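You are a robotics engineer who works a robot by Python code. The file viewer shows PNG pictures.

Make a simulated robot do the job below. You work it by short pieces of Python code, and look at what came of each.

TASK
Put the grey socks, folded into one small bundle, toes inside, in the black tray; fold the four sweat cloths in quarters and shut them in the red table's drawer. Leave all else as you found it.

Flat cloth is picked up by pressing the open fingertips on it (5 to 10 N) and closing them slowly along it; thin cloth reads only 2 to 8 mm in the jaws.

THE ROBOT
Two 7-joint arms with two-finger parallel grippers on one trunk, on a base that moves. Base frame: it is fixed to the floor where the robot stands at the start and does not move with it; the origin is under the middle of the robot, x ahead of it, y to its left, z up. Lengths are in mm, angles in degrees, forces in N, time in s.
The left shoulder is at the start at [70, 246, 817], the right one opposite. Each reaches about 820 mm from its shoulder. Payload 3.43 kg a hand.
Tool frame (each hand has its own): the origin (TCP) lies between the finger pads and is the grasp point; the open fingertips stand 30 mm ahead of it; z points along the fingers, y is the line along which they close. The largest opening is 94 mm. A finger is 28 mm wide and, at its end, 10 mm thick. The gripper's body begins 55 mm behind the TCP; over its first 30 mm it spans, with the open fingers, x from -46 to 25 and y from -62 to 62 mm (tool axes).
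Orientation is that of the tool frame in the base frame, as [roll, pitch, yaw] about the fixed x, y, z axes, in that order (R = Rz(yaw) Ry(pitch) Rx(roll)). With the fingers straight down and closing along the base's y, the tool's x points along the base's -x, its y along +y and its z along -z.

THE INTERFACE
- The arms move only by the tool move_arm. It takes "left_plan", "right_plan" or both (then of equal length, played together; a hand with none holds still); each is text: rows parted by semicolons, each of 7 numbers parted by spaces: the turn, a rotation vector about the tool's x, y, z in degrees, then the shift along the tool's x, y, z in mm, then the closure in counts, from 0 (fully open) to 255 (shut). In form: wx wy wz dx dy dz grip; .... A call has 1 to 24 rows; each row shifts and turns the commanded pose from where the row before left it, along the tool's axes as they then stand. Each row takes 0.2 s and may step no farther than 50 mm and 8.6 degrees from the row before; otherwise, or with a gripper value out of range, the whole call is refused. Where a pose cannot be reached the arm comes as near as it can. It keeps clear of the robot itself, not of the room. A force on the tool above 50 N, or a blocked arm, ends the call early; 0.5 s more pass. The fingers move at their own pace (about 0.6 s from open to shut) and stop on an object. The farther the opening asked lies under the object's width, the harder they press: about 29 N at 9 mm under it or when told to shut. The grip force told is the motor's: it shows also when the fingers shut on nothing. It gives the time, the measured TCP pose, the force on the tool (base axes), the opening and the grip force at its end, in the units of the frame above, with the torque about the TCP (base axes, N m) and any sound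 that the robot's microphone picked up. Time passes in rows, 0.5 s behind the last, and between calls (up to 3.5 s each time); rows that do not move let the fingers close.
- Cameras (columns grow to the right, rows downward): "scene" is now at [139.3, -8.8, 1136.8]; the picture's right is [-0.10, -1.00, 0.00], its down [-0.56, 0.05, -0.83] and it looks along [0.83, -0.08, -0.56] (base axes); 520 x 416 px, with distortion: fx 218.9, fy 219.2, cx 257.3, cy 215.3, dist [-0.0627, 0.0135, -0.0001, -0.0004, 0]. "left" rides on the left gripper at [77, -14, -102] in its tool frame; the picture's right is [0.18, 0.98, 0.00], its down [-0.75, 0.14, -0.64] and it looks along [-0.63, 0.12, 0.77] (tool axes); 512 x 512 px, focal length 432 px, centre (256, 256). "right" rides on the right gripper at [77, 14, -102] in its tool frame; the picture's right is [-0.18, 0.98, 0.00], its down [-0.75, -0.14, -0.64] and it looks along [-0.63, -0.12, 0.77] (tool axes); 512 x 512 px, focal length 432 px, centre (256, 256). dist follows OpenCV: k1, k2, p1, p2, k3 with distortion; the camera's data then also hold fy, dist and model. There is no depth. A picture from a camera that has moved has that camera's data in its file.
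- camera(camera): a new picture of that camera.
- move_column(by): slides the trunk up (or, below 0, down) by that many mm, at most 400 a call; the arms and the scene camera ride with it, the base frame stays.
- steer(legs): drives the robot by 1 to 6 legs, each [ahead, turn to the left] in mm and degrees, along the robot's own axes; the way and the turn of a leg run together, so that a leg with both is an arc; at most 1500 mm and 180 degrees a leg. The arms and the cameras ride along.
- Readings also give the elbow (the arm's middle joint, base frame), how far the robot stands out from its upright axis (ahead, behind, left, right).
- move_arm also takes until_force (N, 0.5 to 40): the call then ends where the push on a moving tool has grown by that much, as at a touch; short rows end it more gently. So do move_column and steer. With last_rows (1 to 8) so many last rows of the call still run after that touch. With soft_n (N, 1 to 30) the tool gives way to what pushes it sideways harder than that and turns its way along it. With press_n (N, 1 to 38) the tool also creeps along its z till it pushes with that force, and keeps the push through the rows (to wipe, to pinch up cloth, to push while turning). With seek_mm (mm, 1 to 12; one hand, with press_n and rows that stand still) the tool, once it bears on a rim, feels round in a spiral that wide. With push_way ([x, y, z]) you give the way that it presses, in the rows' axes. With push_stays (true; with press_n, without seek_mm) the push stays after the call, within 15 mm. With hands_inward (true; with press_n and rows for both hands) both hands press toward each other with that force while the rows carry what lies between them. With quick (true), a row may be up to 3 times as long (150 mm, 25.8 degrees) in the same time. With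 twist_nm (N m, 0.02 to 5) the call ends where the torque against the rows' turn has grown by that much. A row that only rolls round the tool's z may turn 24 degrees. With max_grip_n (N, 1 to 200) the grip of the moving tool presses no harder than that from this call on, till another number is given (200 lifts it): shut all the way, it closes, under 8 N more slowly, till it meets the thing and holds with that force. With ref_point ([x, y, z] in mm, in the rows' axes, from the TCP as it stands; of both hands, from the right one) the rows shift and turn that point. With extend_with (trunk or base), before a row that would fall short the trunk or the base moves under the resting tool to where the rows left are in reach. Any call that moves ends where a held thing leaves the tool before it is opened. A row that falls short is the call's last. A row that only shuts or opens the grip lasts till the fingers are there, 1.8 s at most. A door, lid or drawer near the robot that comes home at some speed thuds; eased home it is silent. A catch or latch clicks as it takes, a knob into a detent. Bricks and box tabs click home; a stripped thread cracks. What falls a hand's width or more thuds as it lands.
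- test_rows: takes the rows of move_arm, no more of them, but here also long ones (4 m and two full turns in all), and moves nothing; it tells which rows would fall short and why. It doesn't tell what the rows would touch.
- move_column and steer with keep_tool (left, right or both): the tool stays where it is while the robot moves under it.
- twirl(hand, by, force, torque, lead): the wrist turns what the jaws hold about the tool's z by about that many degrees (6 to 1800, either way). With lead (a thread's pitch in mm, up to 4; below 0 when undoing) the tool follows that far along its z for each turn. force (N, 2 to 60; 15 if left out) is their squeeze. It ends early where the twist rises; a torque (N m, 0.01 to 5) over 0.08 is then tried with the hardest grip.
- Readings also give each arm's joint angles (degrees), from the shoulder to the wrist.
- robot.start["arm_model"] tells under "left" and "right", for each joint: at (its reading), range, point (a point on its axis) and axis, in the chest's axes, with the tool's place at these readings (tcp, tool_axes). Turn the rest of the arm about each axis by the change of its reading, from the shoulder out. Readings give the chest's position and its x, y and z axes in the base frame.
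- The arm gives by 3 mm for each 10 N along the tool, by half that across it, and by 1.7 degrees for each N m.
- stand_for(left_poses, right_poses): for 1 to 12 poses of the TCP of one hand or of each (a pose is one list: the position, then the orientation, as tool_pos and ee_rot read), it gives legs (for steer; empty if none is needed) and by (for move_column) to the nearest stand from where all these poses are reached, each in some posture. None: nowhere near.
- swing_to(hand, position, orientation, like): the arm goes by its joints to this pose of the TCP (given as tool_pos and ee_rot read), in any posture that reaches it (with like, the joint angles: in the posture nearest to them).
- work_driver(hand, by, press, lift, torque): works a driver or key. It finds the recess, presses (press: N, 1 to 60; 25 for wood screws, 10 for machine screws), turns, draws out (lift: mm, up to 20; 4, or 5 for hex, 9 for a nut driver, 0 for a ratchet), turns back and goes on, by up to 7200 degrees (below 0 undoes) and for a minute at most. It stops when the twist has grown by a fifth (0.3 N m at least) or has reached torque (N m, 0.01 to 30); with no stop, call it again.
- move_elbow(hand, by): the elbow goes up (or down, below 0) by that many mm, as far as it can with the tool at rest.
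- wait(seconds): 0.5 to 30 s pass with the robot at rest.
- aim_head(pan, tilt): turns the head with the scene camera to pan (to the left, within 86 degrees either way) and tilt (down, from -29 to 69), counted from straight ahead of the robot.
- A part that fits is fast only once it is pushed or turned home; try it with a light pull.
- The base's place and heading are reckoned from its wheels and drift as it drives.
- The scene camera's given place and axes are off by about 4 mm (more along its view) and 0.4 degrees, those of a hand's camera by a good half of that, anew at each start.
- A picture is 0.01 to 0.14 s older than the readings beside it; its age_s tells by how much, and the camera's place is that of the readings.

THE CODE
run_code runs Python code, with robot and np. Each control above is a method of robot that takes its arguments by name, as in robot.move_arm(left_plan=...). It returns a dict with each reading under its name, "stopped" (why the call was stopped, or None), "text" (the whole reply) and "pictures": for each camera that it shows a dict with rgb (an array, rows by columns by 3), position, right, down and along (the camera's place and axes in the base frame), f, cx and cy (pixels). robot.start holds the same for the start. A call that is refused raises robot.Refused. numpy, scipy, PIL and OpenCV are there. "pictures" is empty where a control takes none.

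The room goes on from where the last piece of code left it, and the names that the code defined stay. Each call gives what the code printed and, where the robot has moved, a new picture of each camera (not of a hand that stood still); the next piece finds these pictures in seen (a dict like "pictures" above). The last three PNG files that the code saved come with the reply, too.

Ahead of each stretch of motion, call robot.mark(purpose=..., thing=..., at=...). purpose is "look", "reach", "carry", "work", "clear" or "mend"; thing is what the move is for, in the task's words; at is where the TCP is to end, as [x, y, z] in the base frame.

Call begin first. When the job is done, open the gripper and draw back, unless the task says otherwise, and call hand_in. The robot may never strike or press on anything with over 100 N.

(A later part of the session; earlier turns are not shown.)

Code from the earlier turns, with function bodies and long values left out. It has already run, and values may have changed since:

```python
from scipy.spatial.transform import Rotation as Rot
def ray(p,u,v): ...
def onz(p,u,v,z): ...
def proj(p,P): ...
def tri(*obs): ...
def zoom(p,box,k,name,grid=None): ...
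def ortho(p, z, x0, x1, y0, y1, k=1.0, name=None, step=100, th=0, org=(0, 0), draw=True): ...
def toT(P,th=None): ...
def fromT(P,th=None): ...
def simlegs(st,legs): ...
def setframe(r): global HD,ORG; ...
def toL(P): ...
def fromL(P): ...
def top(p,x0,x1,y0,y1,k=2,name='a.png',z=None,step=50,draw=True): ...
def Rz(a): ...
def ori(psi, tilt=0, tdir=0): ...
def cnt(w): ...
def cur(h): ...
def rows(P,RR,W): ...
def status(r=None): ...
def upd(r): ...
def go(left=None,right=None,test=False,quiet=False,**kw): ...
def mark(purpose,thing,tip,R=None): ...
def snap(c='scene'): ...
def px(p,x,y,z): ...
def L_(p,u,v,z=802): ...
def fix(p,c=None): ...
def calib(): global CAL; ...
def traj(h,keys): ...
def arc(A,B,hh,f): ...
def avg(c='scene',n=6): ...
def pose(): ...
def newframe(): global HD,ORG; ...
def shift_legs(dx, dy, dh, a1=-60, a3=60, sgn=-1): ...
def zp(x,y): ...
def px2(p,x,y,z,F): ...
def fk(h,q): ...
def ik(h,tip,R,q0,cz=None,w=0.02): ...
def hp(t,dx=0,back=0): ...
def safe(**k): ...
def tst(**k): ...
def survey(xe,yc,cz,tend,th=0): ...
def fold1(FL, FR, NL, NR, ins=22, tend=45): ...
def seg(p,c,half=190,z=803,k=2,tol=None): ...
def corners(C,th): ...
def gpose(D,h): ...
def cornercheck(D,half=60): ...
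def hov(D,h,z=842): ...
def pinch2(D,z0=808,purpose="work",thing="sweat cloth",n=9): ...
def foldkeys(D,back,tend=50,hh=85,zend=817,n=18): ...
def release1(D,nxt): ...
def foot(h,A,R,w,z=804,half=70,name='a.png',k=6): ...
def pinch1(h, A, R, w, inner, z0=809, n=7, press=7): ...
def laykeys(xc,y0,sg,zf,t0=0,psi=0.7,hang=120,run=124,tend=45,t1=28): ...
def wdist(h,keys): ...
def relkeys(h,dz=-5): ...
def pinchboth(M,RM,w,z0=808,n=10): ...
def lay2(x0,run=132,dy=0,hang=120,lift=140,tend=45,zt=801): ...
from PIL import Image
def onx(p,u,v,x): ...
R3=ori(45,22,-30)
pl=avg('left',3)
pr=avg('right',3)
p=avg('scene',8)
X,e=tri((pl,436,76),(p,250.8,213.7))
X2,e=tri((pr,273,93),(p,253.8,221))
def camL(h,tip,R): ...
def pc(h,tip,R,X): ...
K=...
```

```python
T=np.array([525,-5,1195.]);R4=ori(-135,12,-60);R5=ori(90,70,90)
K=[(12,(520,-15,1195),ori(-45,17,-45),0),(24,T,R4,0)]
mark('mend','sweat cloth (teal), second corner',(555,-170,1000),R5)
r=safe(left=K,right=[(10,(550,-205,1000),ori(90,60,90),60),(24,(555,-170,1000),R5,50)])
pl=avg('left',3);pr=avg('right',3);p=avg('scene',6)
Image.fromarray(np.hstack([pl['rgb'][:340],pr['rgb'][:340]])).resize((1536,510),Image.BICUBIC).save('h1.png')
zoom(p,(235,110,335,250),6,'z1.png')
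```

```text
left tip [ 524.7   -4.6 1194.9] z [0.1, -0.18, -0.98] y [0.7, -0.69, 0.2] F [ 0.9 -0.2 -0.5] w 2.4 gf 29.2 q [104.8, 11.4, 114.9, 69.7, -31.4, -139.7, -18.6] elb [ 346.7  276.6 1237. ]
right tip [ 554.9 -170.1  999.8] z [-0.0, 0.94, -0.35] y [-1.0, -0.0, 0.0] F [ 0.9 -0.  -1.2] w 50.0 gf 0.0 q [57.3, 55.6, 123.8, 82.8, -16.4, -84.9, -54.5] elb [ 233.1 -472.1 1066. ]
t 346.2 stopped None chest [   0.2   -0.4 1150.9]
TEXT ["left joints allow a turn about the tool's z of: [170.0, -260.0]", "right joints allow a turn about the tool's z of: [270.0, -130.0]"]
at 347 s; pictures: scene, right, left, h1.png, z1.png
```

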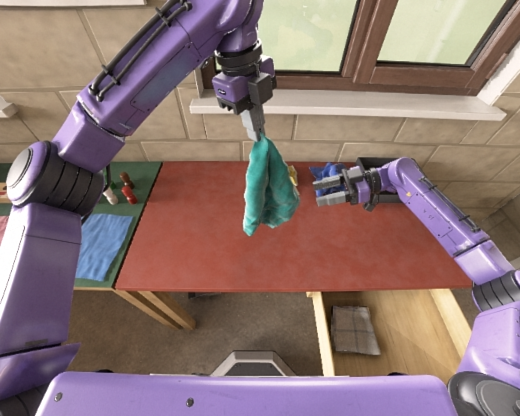

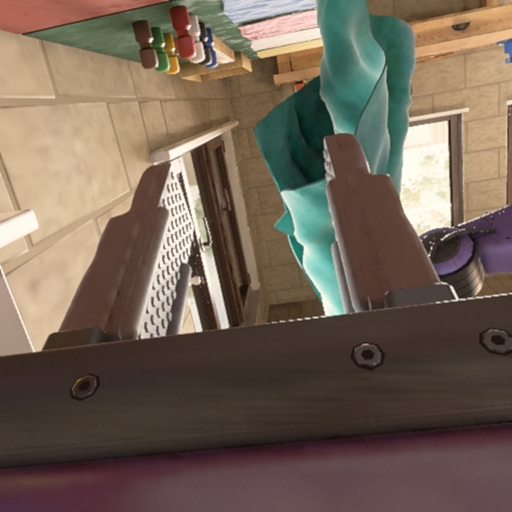

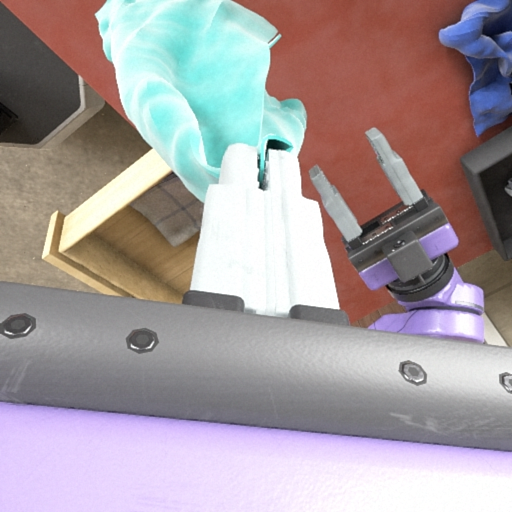

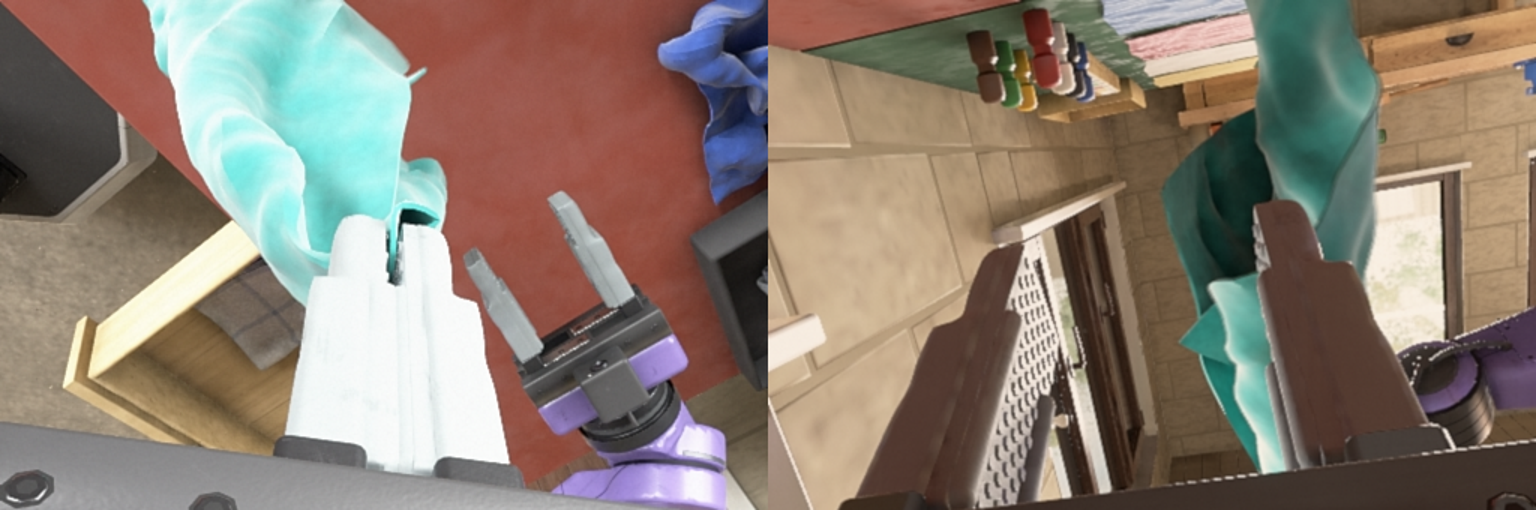

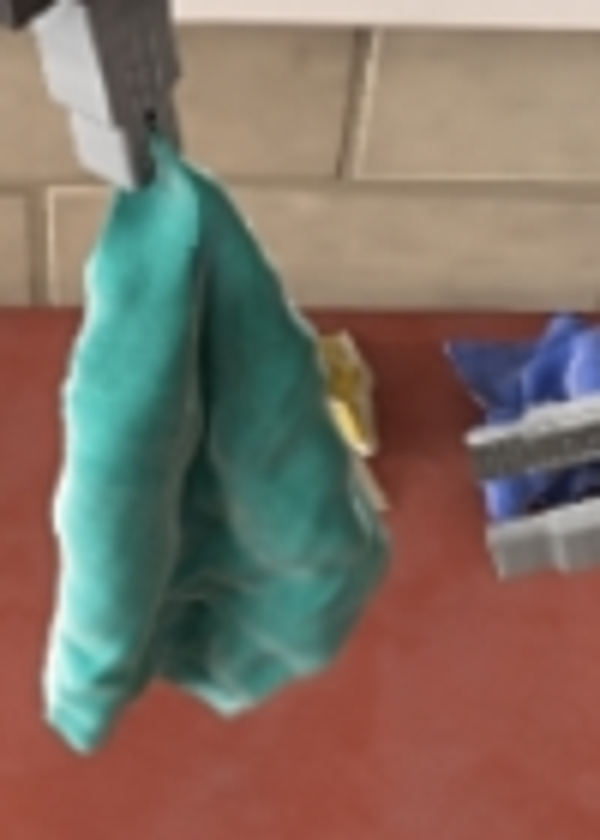

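```python
pl=avg('left',2);pr=avg('right',2)
zoom(pl,(170,0,350,180),5,'h1.png');zoom(pr,(220,40,440,300),4,'h2.png')
pl2=snap('left');print(np.abs(pl2['rgb'].astype(float)-pl['rgb'])[0:120,200:320].mean())
```

```text
4.493449074074074
at 348 s; pictures: h1.png, h2.png
```

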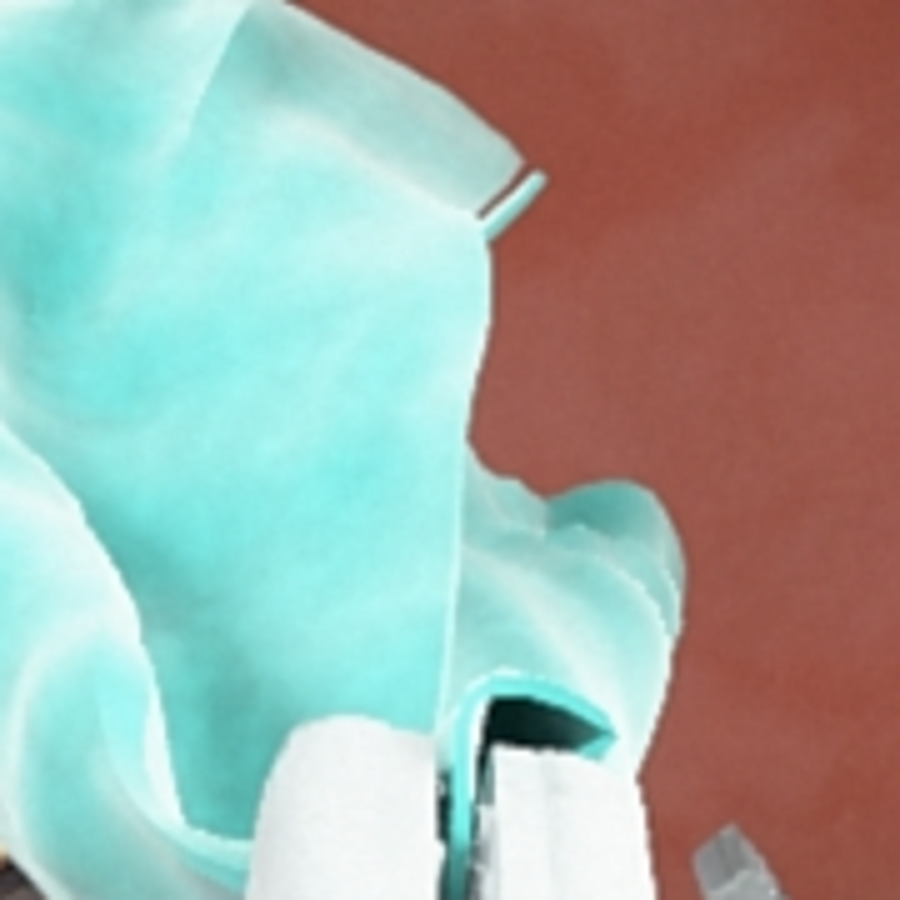

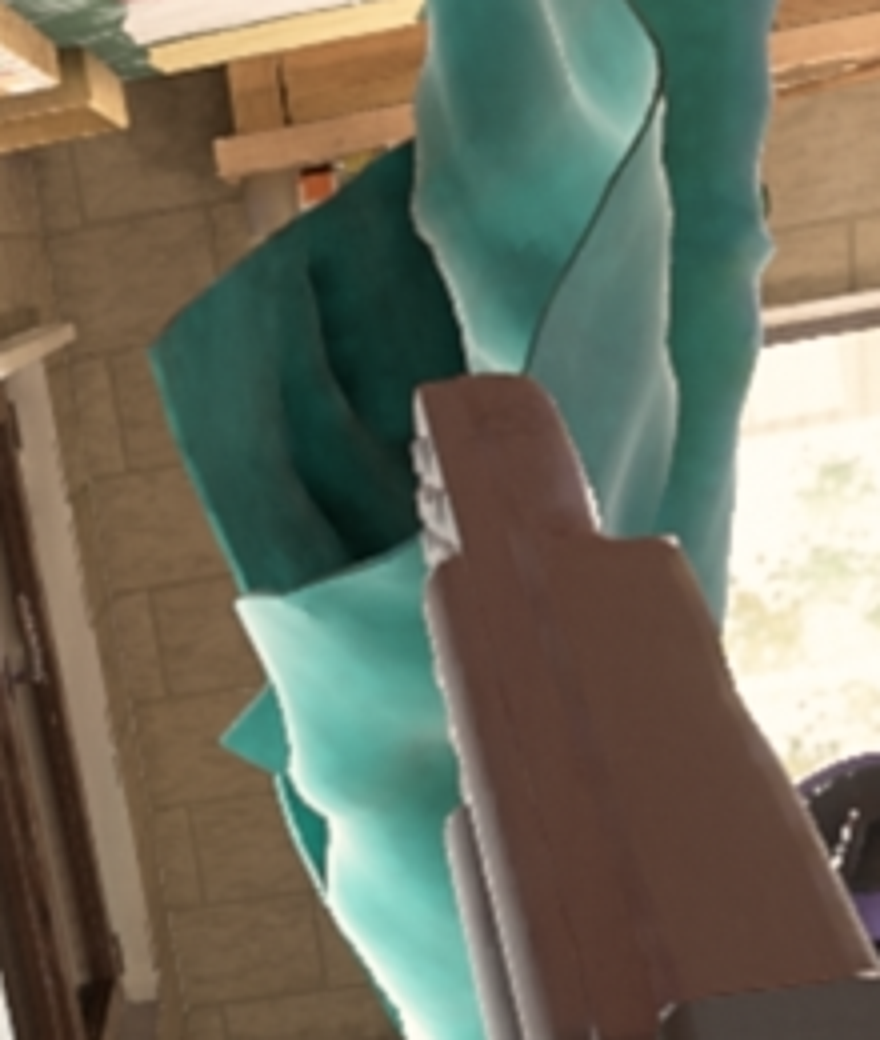

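```python
Xc,e=tri((pl,274.8,32.2),(pr,257.3,127.5));print('corner',toL(Xc).round(1),e)
Xo,e=tri((pl,278.3,34.8),(pr,275.2,224.7));print('other',toL(Xo).round(1),e)
def match(pa,uv,pb,poly):
    # best point on polyline in pb for pixel uv in pa
    best=None
    for a,b in zip(poly[:-1],poly[1:]):
        for t in np.linspace(0,1,30):
            q=np.array(a)*(1-t)+np.array(b)*t
            X,e=tri((pa,*uv),(pb,*q))
            if best is None or e[0]<best[1]: best=(toL(X).round(1),e[0],q.round(1))
    return best
e2=[(257.3,127.5),(280,105),(305,87),(322,76)]
for uv in [(260,19),(245,10),(228,1)]: print(uv,match(pl,uv,pr,e2))
e1=[(257.3,127.5),(270,160),(281,188),(290,235),(302,265),(320,298)]
for uv in [(266,43),(268,60),(263,88),(260,120)]: print(uv,match(pl,uv,pr,e1))
```

```text
corner [557.9 -49.7 986.9] [2.0, 2.0]
other [ 558.6  -24.4 1055.6] [2.0, 2.0]
(260, 19) (array([552.1, -37.4, 982. ]), 0.1, array([269. , 115.9]))
(245, 10) (array([546.4, -27.2, 978.1]), 0.1, array([277.7, 107.3]))
(228, 1) (array([539.9, -16.3, 974.9]), 0.1, array([286.9, 100. ]))
(266, 43) (array([ 549. ,  -13. , 1081.2]), 0.0, array([296.2, 250.5]))
(268, 60) (array([ 545.6,  -15. , 1094.5]), 0.0, array([303.2, 267.3]))
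(263, 88) (array([ 537.6,  -13.9, 1118.2]), 0.1, array([317.5, 293.4]))
(260, 120) (array([ 531.9,  -26. , 1117.6]), 4.7, array([320., 298.]))
at 348 s; pictures: none, as the robot has not moved
```

```python
lobe=[(279,100),(290,96.5),(300,99),(306,110),(306,122),(299,150)]
print(match(pr,(279.5,190),pl,lobe))
print(match(pr,(323,175),pl,lobe))
print(match(pr,(300,243),pl,lobe))
print(match(pr,(323,90),pl,lobe))
Rg=ori(115,74,115)
C=np.array([558,-50,987.]);G=C+25*Rg[:,2]-13*Rg[:,0];print(G,Rg[:,0])
K=[(6,G-70*Rg[:,2],Rg,30),(10,G,Rg,30),(11,G,Rg,30),(14,G,Rg,0)]
go(right=K,test=True)
```

```text
(array([ 548.5,  -87.3, 1019.2]), 2.4, array([299.7,  98.9]))
(array([ 529. , -125.8, 1008.1]), 0.1, array([301.4, 140.3]))
(array([ 544.6,  -60.2, 1060. ]), 0.0, array([293.4,  97.4]))
(array([ 526.7, -149. ,  973.1]), 0.0, array([301.7, 139.4]))
[546.3 -25.  992.6] [ 0.1 -0.2 -1. ]
right max step [23.3  4.2]
every row is in reach
at 348 s; pictures: scene
```

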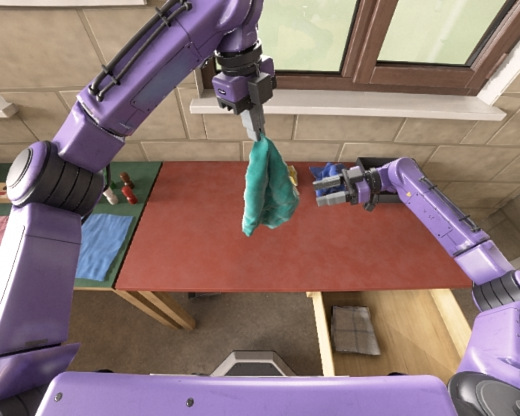

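```python
Rg=ori(122,74,122);G=C+25*Rg[:,2]-13*Rg[:,0]
mark('mend','sweat cloth (teal), second corner',G,Rg)
r=safe(right=[(5,(603,-128,1016),ori(112,73,112),28),(9,G-40*Rg[:,2],Rg,28),(10,None,None,28)])
pl=avg('left',2);pr=avg('right',2)
zoom(pl,(200,0,420,180),4,'h1.png');zoom(pr,(130,0,420,300),3,'h2.png')
```

```text
left tip [ 524.7   -4.7 1194.8] z [0.1, -0.18, -0.98] y [0.7, -0.69, 0.2] F [-0.1 -0.1 -0.5] w 2.4 gf 29.0 q [104.8, 11.5, 114.9, 69.8, -31.4, -139.7, -18.5] elb [ 346.7  276.6 1237. ]
right tip [ 564.2  -59.1 1004.1] z [-0.51, 0.82, -0.28] y [-0.85, -0.53, -0.0] F [ 0.7  1.2 -2.2] w 27.8 gf 0.0 q [74.3, 17.0, 113.7, 36.0, 7.5, -132.1, -47.7] elb [ 347.2 -305.1 1085. ]
t 350.6 stopped None chest [   0.1   -0.5 1150.9]
TEXT ["right joints allow a turn about the tool's z of: [240.0, -140.0]"]
at 351 s; pictures: scene, right, h1.png, h2.png
```

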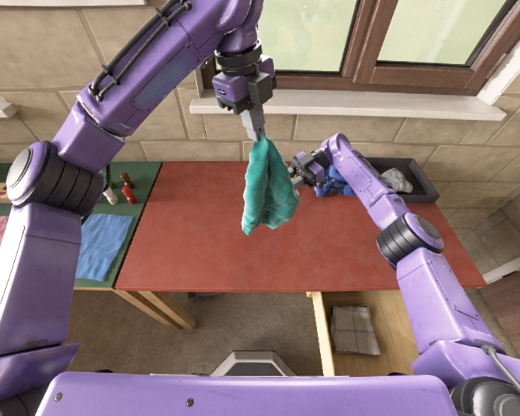

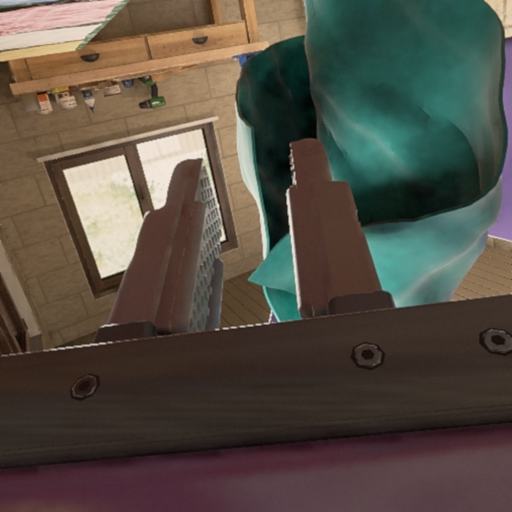

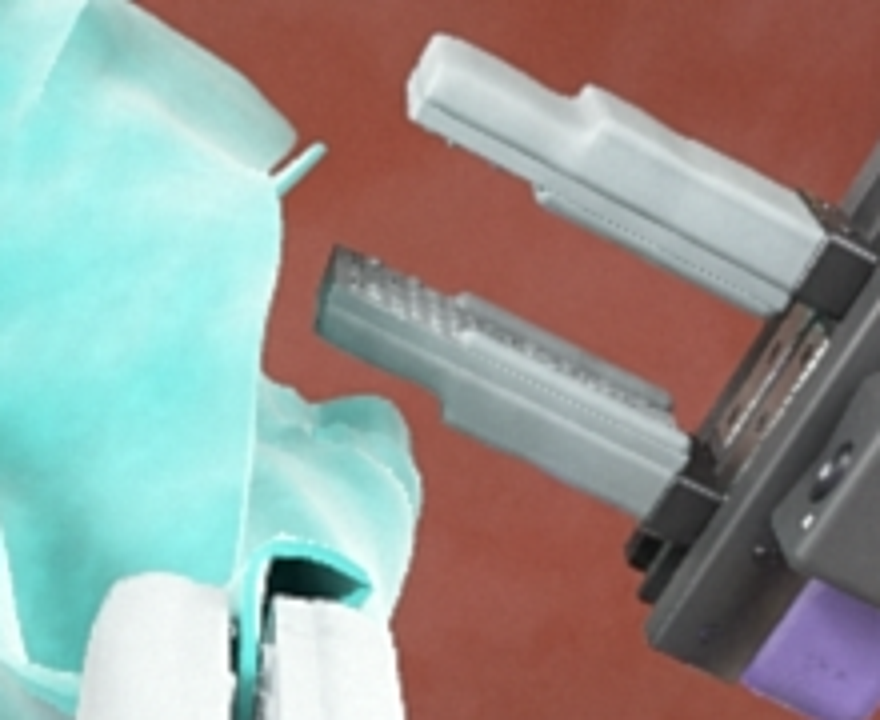

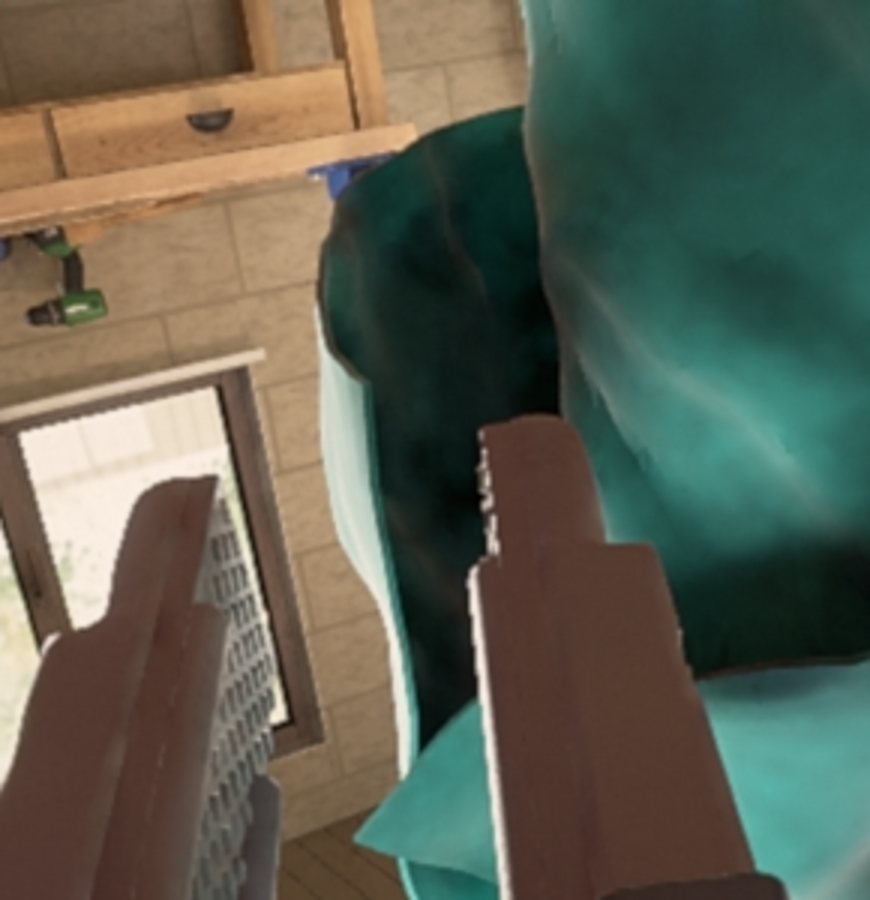

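```python
Xc,e=tri((pl,273.9,34.2),(pr,252.4,127));C=toL(Xc);print(C.round(1),e)
G=C+25*Rg[:,2]-13*Rg[:,0]-1.0*Rg[:,1]*0;print(G)
r=safe(right=[(4,G,Rg,26),(8,G,Rg,0),(9,None,None,0)])
pl=avg('left',2);pr=avg('right',2)
zoom(pl,(200,0,420,180),4,'h1.png');zoom(pr,(130,0,420,300),3,'h2.png')
```

```text
[555.8 -49.8 986.4] [1.4, 1.4]
[541.1 -26.4 992. ]
left tip [ 524.7   -4.6 1194.8] z [0.1, -0.18, -0.98] y [0.7, -0.69, 0.2] F [ 0.3 -0.3 -0.6] w 2.4 gf 29.3 q [104.9, 11.4, 114.8, 69.6, -31.3, -139.8, -18.5] elb [ 346.7  276.6 1237. ]
right tip [541.  -26.7 992.5] z [-0.51, 0.82, -0.28] y [-0.85, -0.53, -0.0] F [-0.2  1.1 -1.9] w 1.9 gf 26.1 q [69.1, 20.2, 116.1, 49.5, -1.9, -119.9, -50.6] elb [ 337.1 -321.3 1063. ]
t 353.1 stopped None chest [   0.1   -0.4 1150.3]
TEXT ["right joints allow a turn about the tool's z of: [250.0, -140.0]"]
at 353 s; pictures: scene, right, h1.png, h2.png
```

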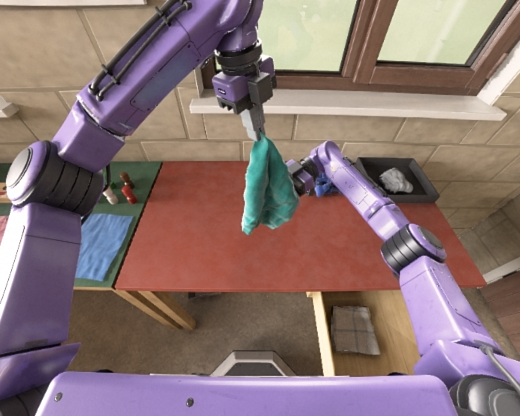

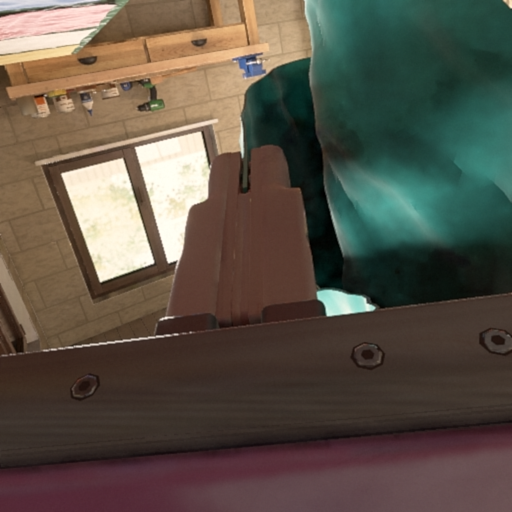

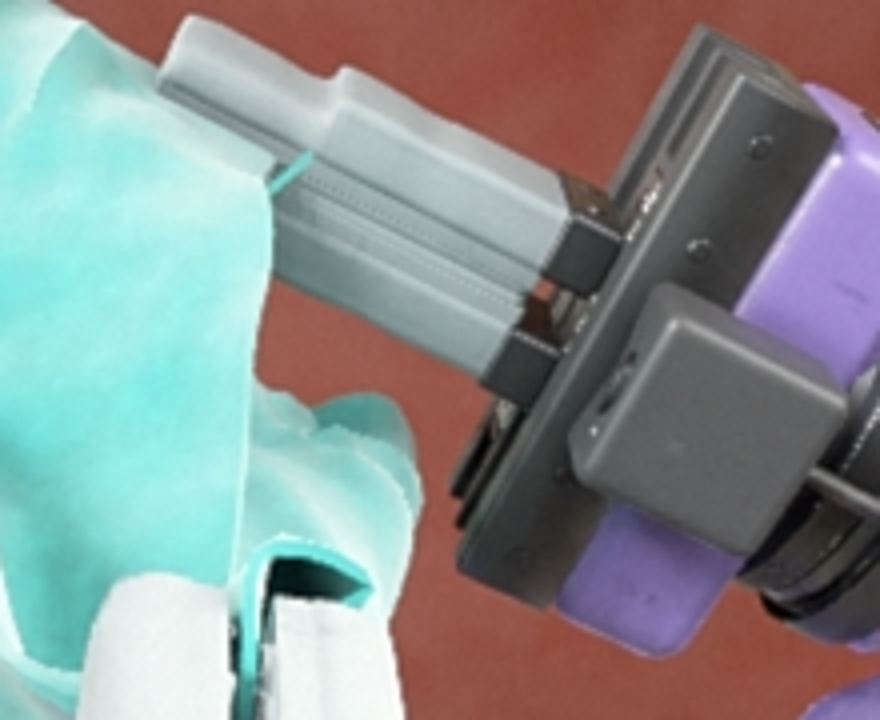

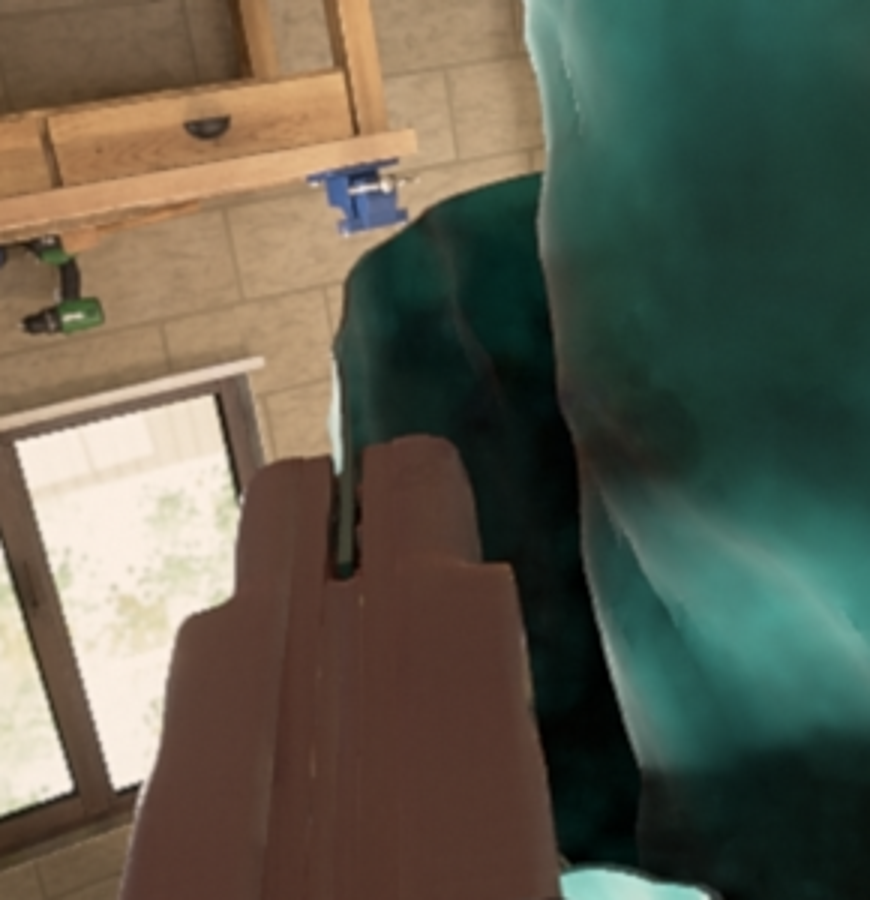

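```python
def levelkeys(mid,sep,RLe,RRe,n=16,m=4):
    pL,RL=cur('left');pR,RR=cur('right');m0=(pL+pR)/2;d0=pL-pR;s0=np.linalg.norm(d0);d0/=s0
    d1=np.array([0,1.,0]);ax=np.cross(d0,d1);an=np.arccos(d0@d1);ax/=np.linalg.norm(ax)
    KL=[];KR=[]
    for i in range(1,m+1):
        t=i/m;d=Rot.from_rotvec(ax*an*t).apply(d0);s=s0+(sep-s0)*t;c=m0+(np.array(mid)-m0)*t
        sl=lambda A,B:Rot.from_rotvec(Rot.from_matrix(B@A.T).as_rotvec()*t).as_matrix()@A
        KL.append((int(round(n*t)),c+d*s/2,sl(RL,RLe),0));KR.append((int(round(n*t)),c-d*s/2,sl(RR,RRe),0))
    return dict(left=KL,right=KR)
K=levelkeys((530,-10,1125),212,ori(-90,12,-90),ori(90,8,90))
mark('mend','sweat cloth (teal)',K['right'][-1][1],K['right'][-1][2])
r=safe(**K)
p=avg('scene',4);zoom(p,(170,90,370,270),5,'z1.png')
```

```text
left tip [ 530.1   95.8 1124.9] z [-0.0, -0.2, -0.98] y [1.0, -0.0, -0.0] F [ 0.4 -0.7 -0.1] w 2.4 gf 29.7 q [102.2, 31.7, 104.3, 82.6, -29.1, -127.7, 11.4] elb [ 323.8  373.  1213. ]
right tip [ 530.6 -115.9 1124.8] z [-0.01, 0.14, -0.99] y [-1.0, -0.0, 0.01] F [-0.1 -0.  -0.2] w 1.9 gf 26.4 q [110.2, 32.9, 93.4, 82.0, -25.6, -125.0, 6.8] elb [ 312.8 -379.1 1241. ]
t 356.9 stopped None chest [   0.1   -0.4 1150. ]
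TEXT ["left joints allow a turn about the tool's z of: [210.0, -230.0]", "right joints allow a turn about the tool's z of: [230.0, -210.0]"]
at 357 s; pictures: scene, right, left, z1.png
```

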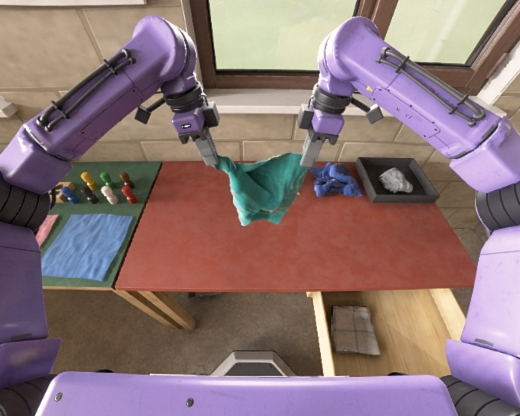

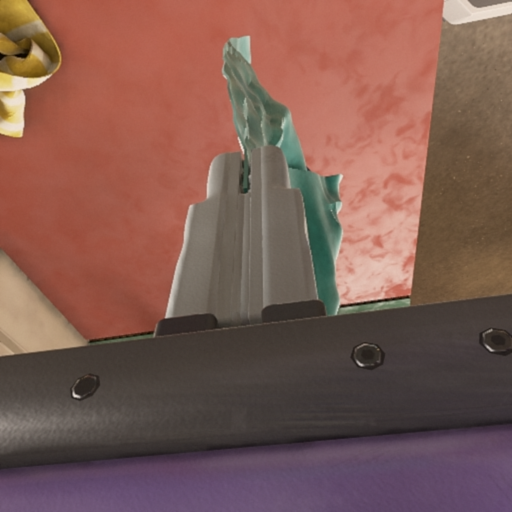

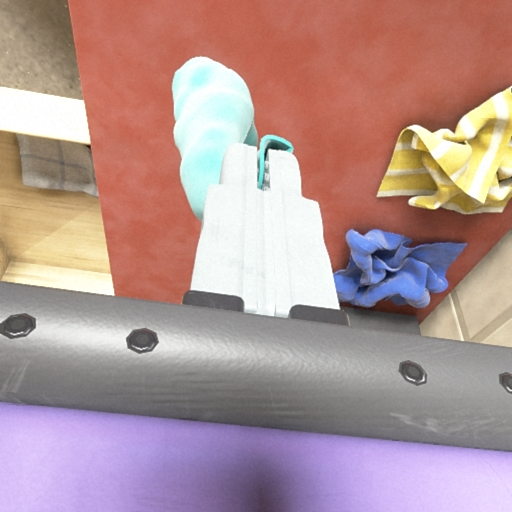

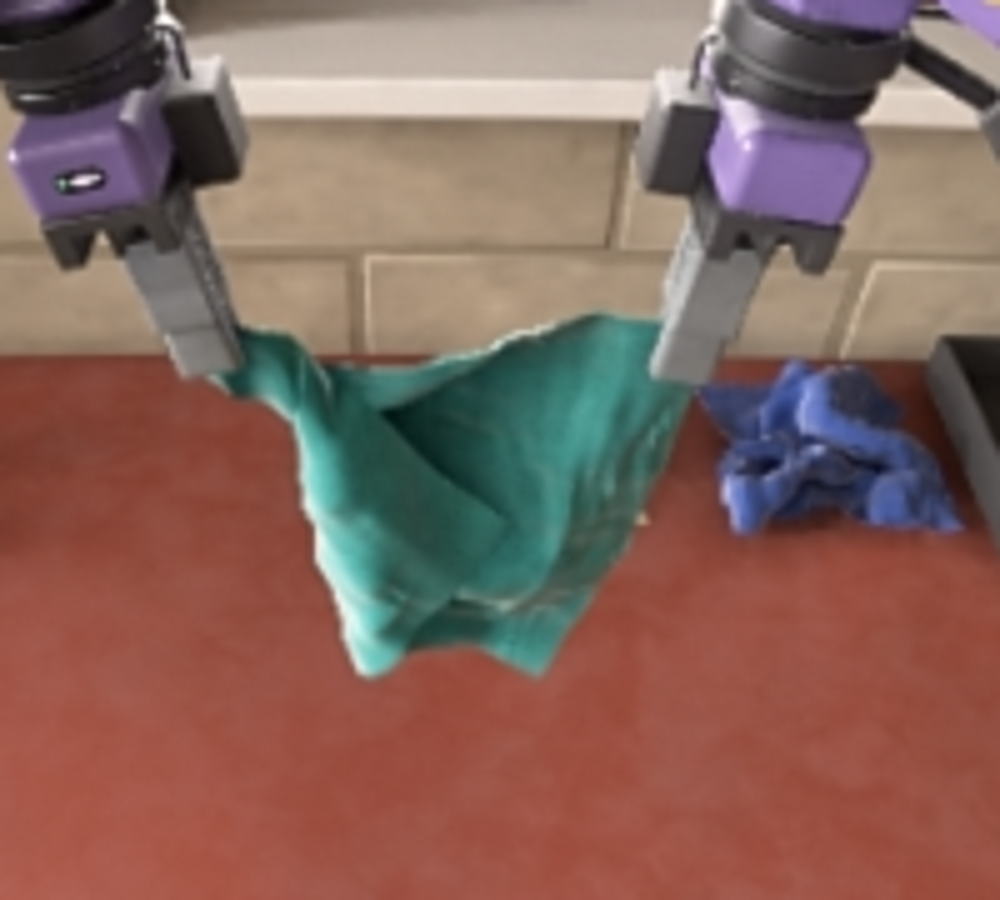

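```python
pL,RL=cur('left');pR,RR=cur('right')
mark('mend','sweat cloth (teal)',pR+[0,-22,0],RR)
r=go(left=[(8,pL+[0,22,0],RL,0)],right=[(8,pR+[0,-22,0],RR,0)],until_force=3)
p=avg('scene',4);zoom(p,(170,110,370,270),5,'z1.png')
```

```text
left tip [ 530.6  112.6 1125.3] z [-0.0, -0.21, -0.98] y [1.0, -0.0, -0.0] F [ 0.4 -1.7  0.1] w 2.4 gf 28.9 q [102.7, 34.1, 103.9, 83.4, -28.1, -128.2, 10.2] elb [ 318.6  384.2 1212. ]
right tip [ 531.1 -131.7 1124.1] z [-0.01, 0.14, -0.99] y [-1.0, -0.0, 0.01] F [-0.7  1.4 -1.3] w 1.9 gf 26.5 q [109.6, 35.0, 94.3, 82.8, -25.3, -126.4, 6.5] elb [ 308.6 -389.1 1237. ]
t 359.2 stopped stopped in row 8 (right hand): the force on the tool changed by as much as was asked; the commanded pose now lies on the row's line, as far along as the tool got chest [   0.3   -0.4 1149.2]
TEXT ["left joints allow a turn about the tool's z of: [210.0, -240.0]", "right joints allow a turn about the tool's z of: [230.0, -210.0]", "stopped in row 8 (right hand): the force on the tool changed by as much as was asked; the commanded pose now lies on the row's line, as far along as the tool got"]
at 359 s; pictures: scene, right, left, z1.png
```

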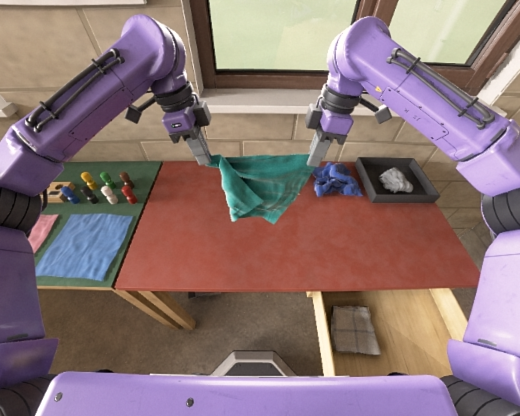

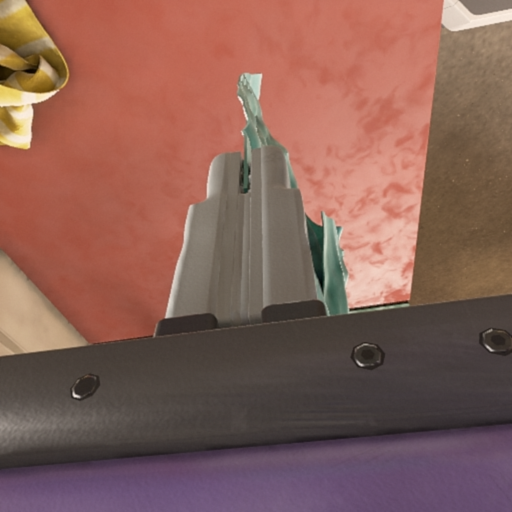

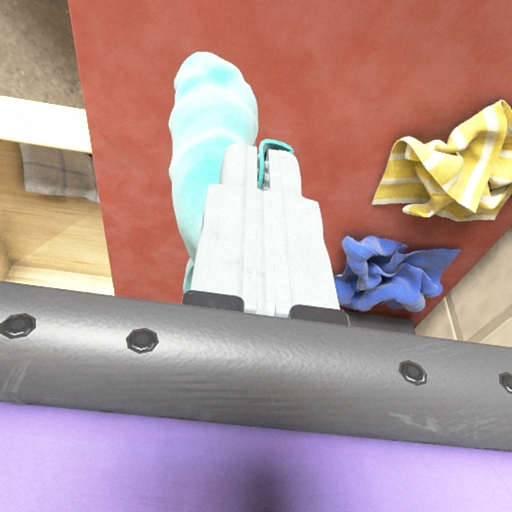

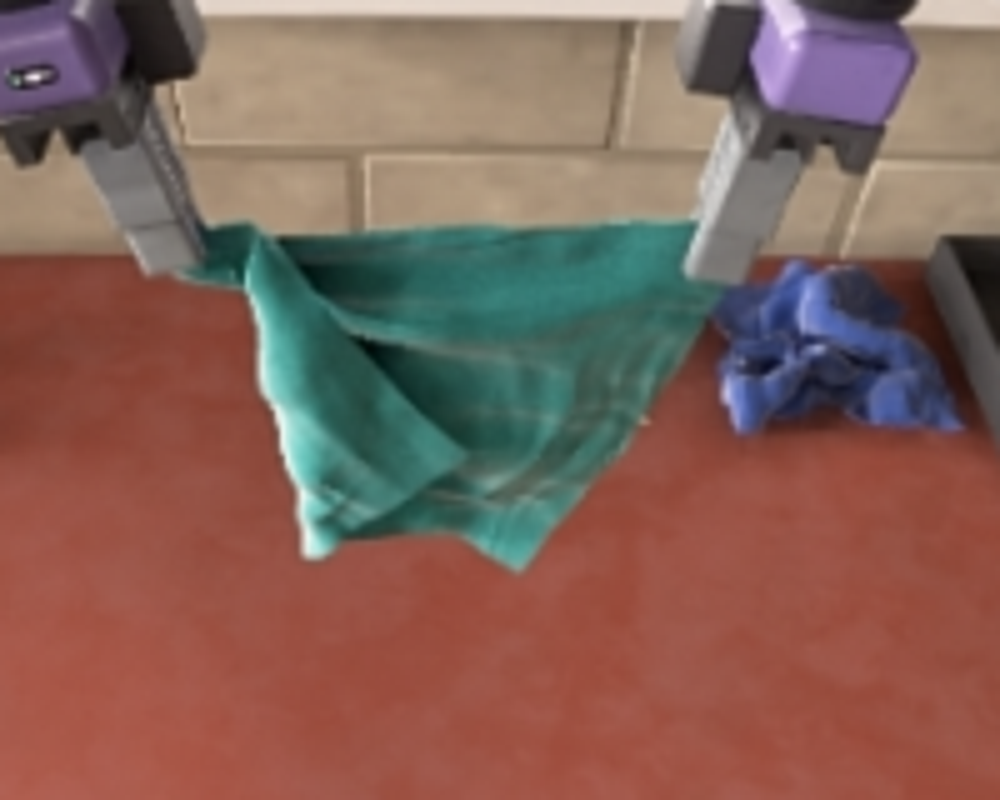

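```python
pL,RL=cur('left');pR,RR=cur('right')
RLr=ori(-90,66,-90)
KL=[(5,(530,112,1165),RL,0),(7,(530,116,1172),RL,30),(11,(532,185,1165),ori(-90,25,-90),40),(22,(535,150,1005),RLr,50)]
KR=[(5,(530,-112,1190),RR,0),(8,(530,-105,1200),RR,0),(18,(530,-45,1200),ori(90,10,90),0),(22,None,None,0)]
mark('mend','sweat cloth (teal), first corner anew',(535,150,1005),RLr)
try:
    r=safe(left=KL,right=KR)
except Exception as e: print('ERR',e)
```

```text
left tip [ 535.   149.7 1005.3] z [0.0, -0.91, -0.41] y [1.0, 0.0, 0.0] F [-1.1  0.9 -1.3] w 49.1 gf 0.0 q [58.0, 58.5, 123.1, 91.4, -22.0, -79.6, -50.3] elb [ 225.4  480.1 1072. ]
right tip [ 529.5  -45.9 1201. ] z [0.0, 0.17, -0.98] y [-1.0, -0.0, -0.0] F [-0.1 -0.1 -0.6] w 1.9 gf 27.0 q [118.2, 18.6, 93.5, 66.3, -16.3, -129.9, 11.2] elb [ 318.8 -310.7 1285. ]
t 364.4 stopped None chest [   0.2   -0.3 1149.6]
TEXT ["left joints allow a turn about the tool's z of: [130.0, -270.0]", "right joints allow a turn about the tool's z of: [210.0, -210.0]"]
at 364 s; pictures: scene, right, left
```

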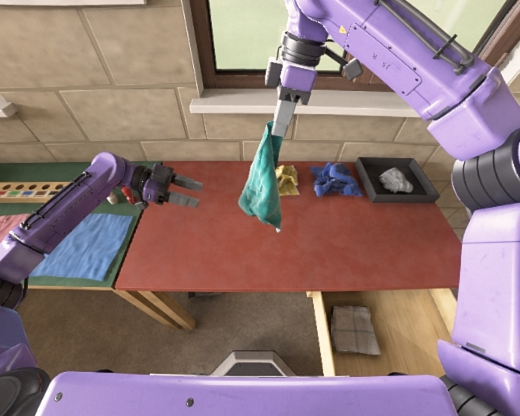

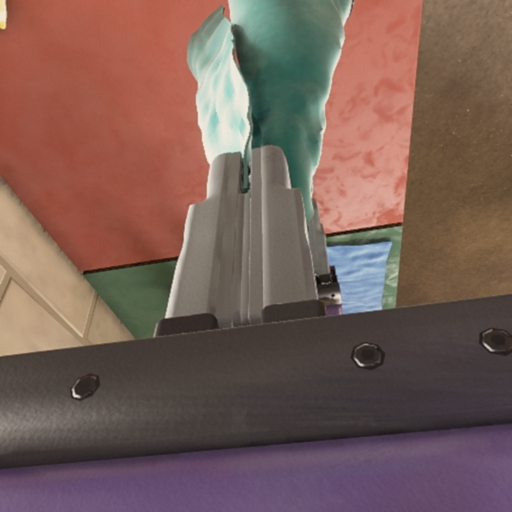

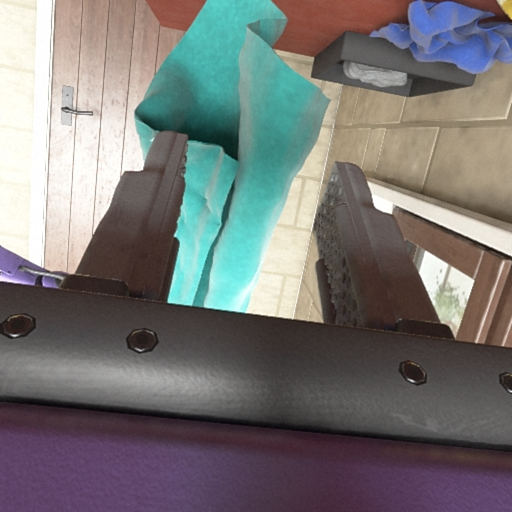

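```python
pl=avg('left',2);pr=avg('right',2);p=avg('scene',6)
zoom(pl,(110,0,370,320),3.5,'h1.png');zoom(pr,(160,0,380,260),4,'h2.png');zoom(p,(220,110,310,250),7,'z1.png')
```

```text
at 368 s; pictures: h1.png, h2.png, z1.png
```

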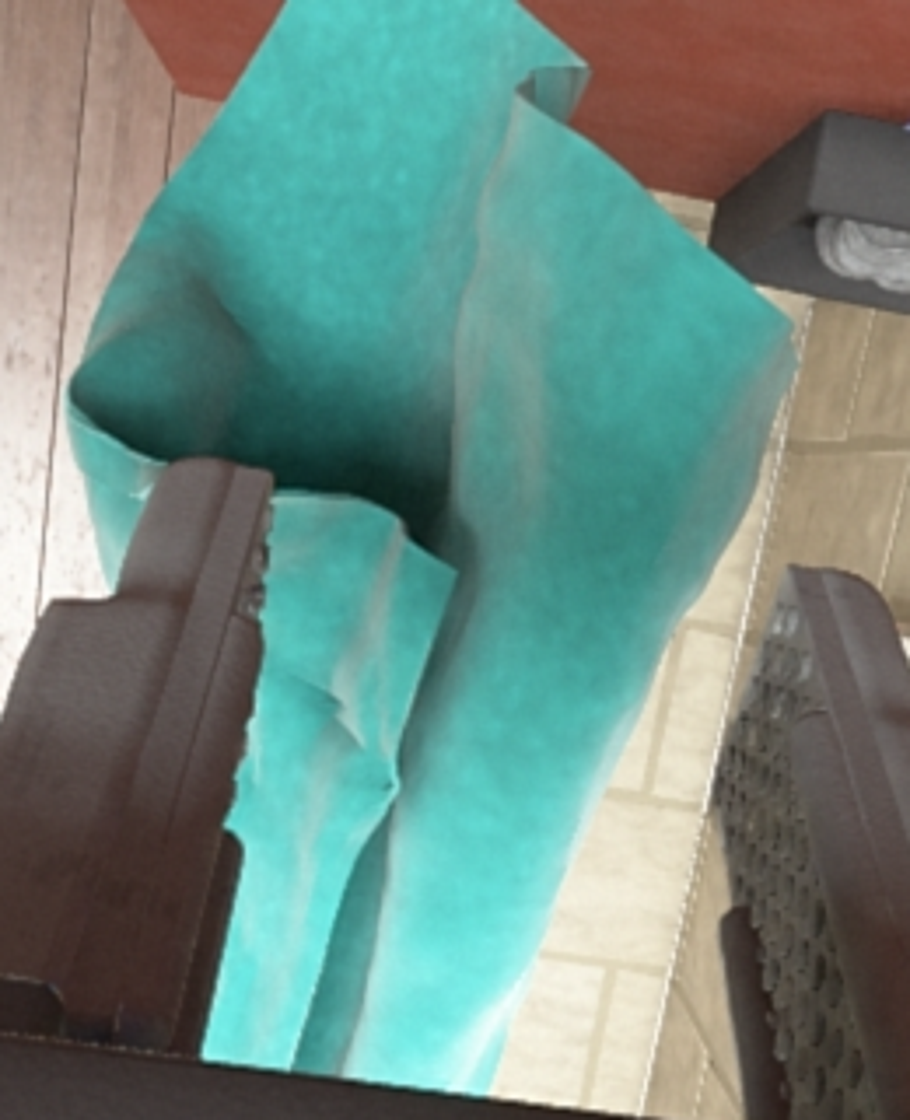

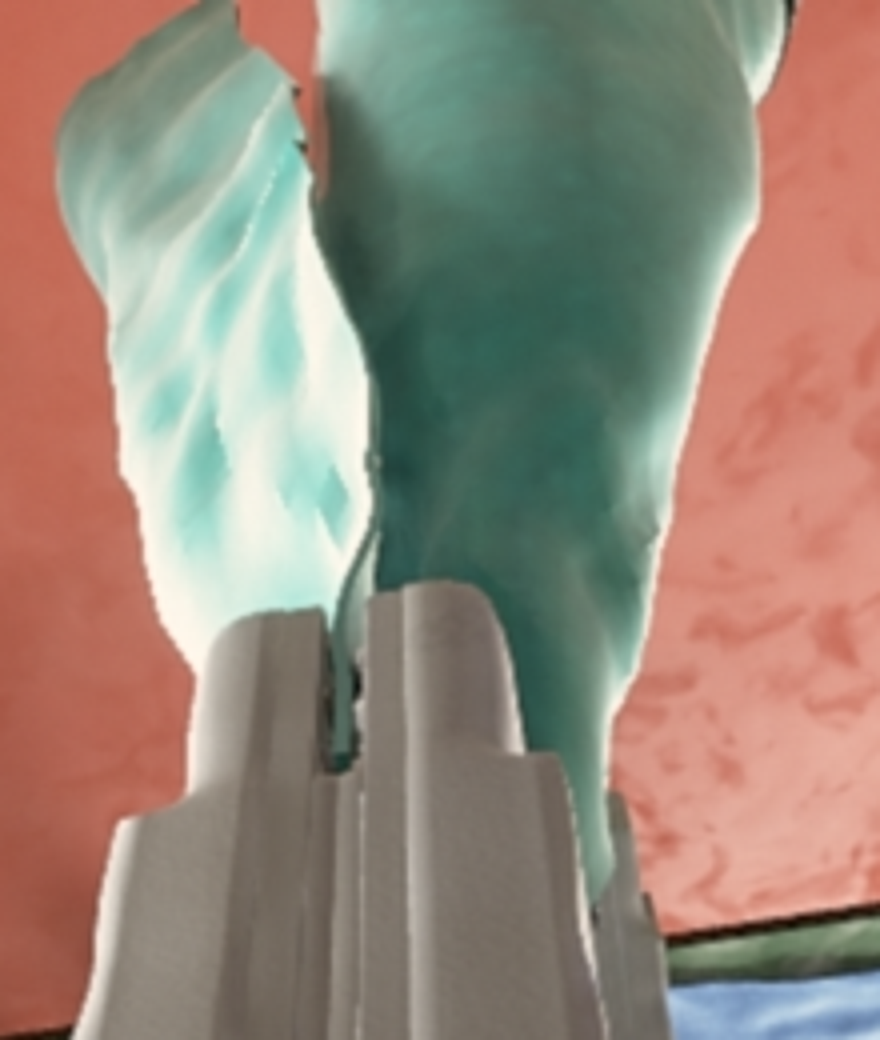

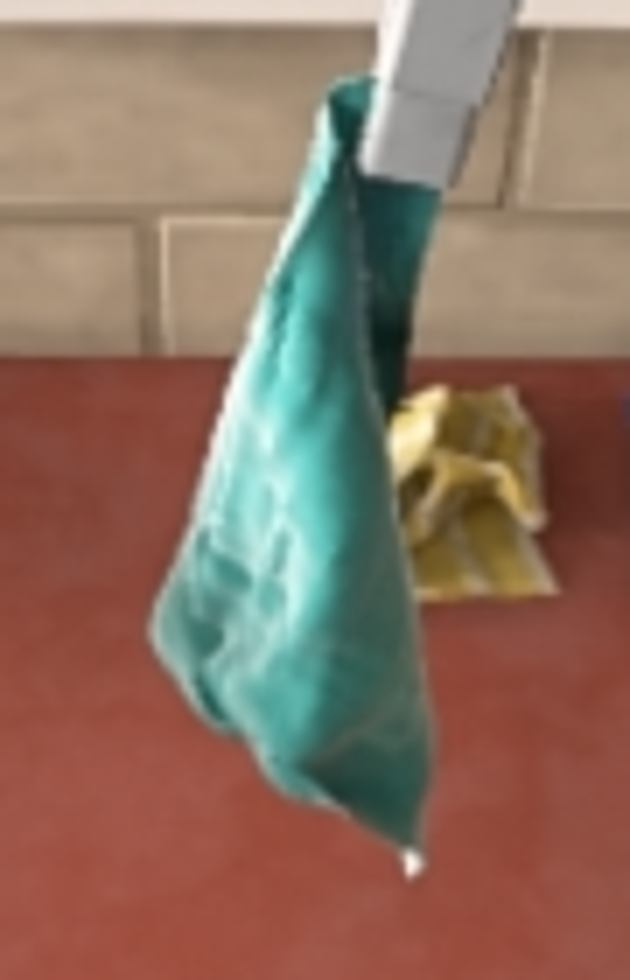

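```python
sil=[(220+u/7-.5,110+v/7-.5) for u,v in [(215,440),(185,530),(160,600),(148,635),(175,685),(215,725),(250,745),(280,790)]]
for nm,(u,v) in dict(corner=(460,572),kink=(398,790),e2a=(400,520),e2b=(350,495),e2c=(275,492),fold=(70,395)).items():
    print(nm,match(pl,(110+u/3.5-.5,v/3.5-.5),p,sil))
pl_prev=pl
```

```text
corner (array([ 532.7,   34.4, 1005.7]), 0.1, array([242.1, 195.9]))
kink (array([ 528. ,   23.8, 1047.6]), 0.1, array([245.6, 186.2]))
e2a (array([521. ,  37.1, 998.5]), 0.1, array([241., 201.]))
e2b (array([512.2,  32.4, 996.1]), 0.2, array([242.6, 203.9]))
e2c (array([499. ,  26.7, 997.8]), 0.1, array([244.5, 207.4]))
fold (array([455.9, -13.3, 988.5]), 1.1, array([259.5, 222.4]))
at 368 s; pictures: none, as the robot has not moved
```

```python
T=np.array([565,-40,1200.]);Rr=ori(180,8,110);RLr=ori(-82,72,-82)
KR=[(12,T,Rr,0),(16,None,None,0)]
KL=[(4,(530,150,1005),None,50),(16,(474,75,1025),RLr,34)]
t=go(left=KL,right=KR,test=True)
if 'every row is in reach' in t['text']:
    mark('mend','sweat cloth (teal), first corner anew',(474,75,1025),RLr)
    r=go(left=KL,right=KR)
```

```text
left max step [10.7  0.8]
right max step [4.2 7.5]
every row is in reach
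left tip [ 473.2   74.2 1024.5] z [0.13, -0.94, -0.31] y [0.99, 0.14, -0.0] F [-0.3  0.6 -1.2] w 35.1 gf 0.0 q [52.5, 66.1, 122.3, 116.5, -33.7, -49.1, -49.2] elb [ 190.8  500.9 1077. ]
right tip [ 565.2  -39.3 1200.3] z [-0.05, 0.13, -0.99] y [-0.01, -0.99, -0.13] F [-0.6 -0.2 -0.3] w 1.9 gf 26.6 q [114.6, 6.5, 98.0, 44.9, -13.9, -144.8, -76.6] elb [ 332.4 -249.9 1274. ]
t 372.0 stopped None chest [   0.1   -0.3 1149.6]
TEXT ["left joints allow a turn about the tool's z of: [130.0, -290.0]", "right joints allow a turn about the tool's z of: [290.0, -110.0]"]
at 372 s; pictures: scene, right, left
```

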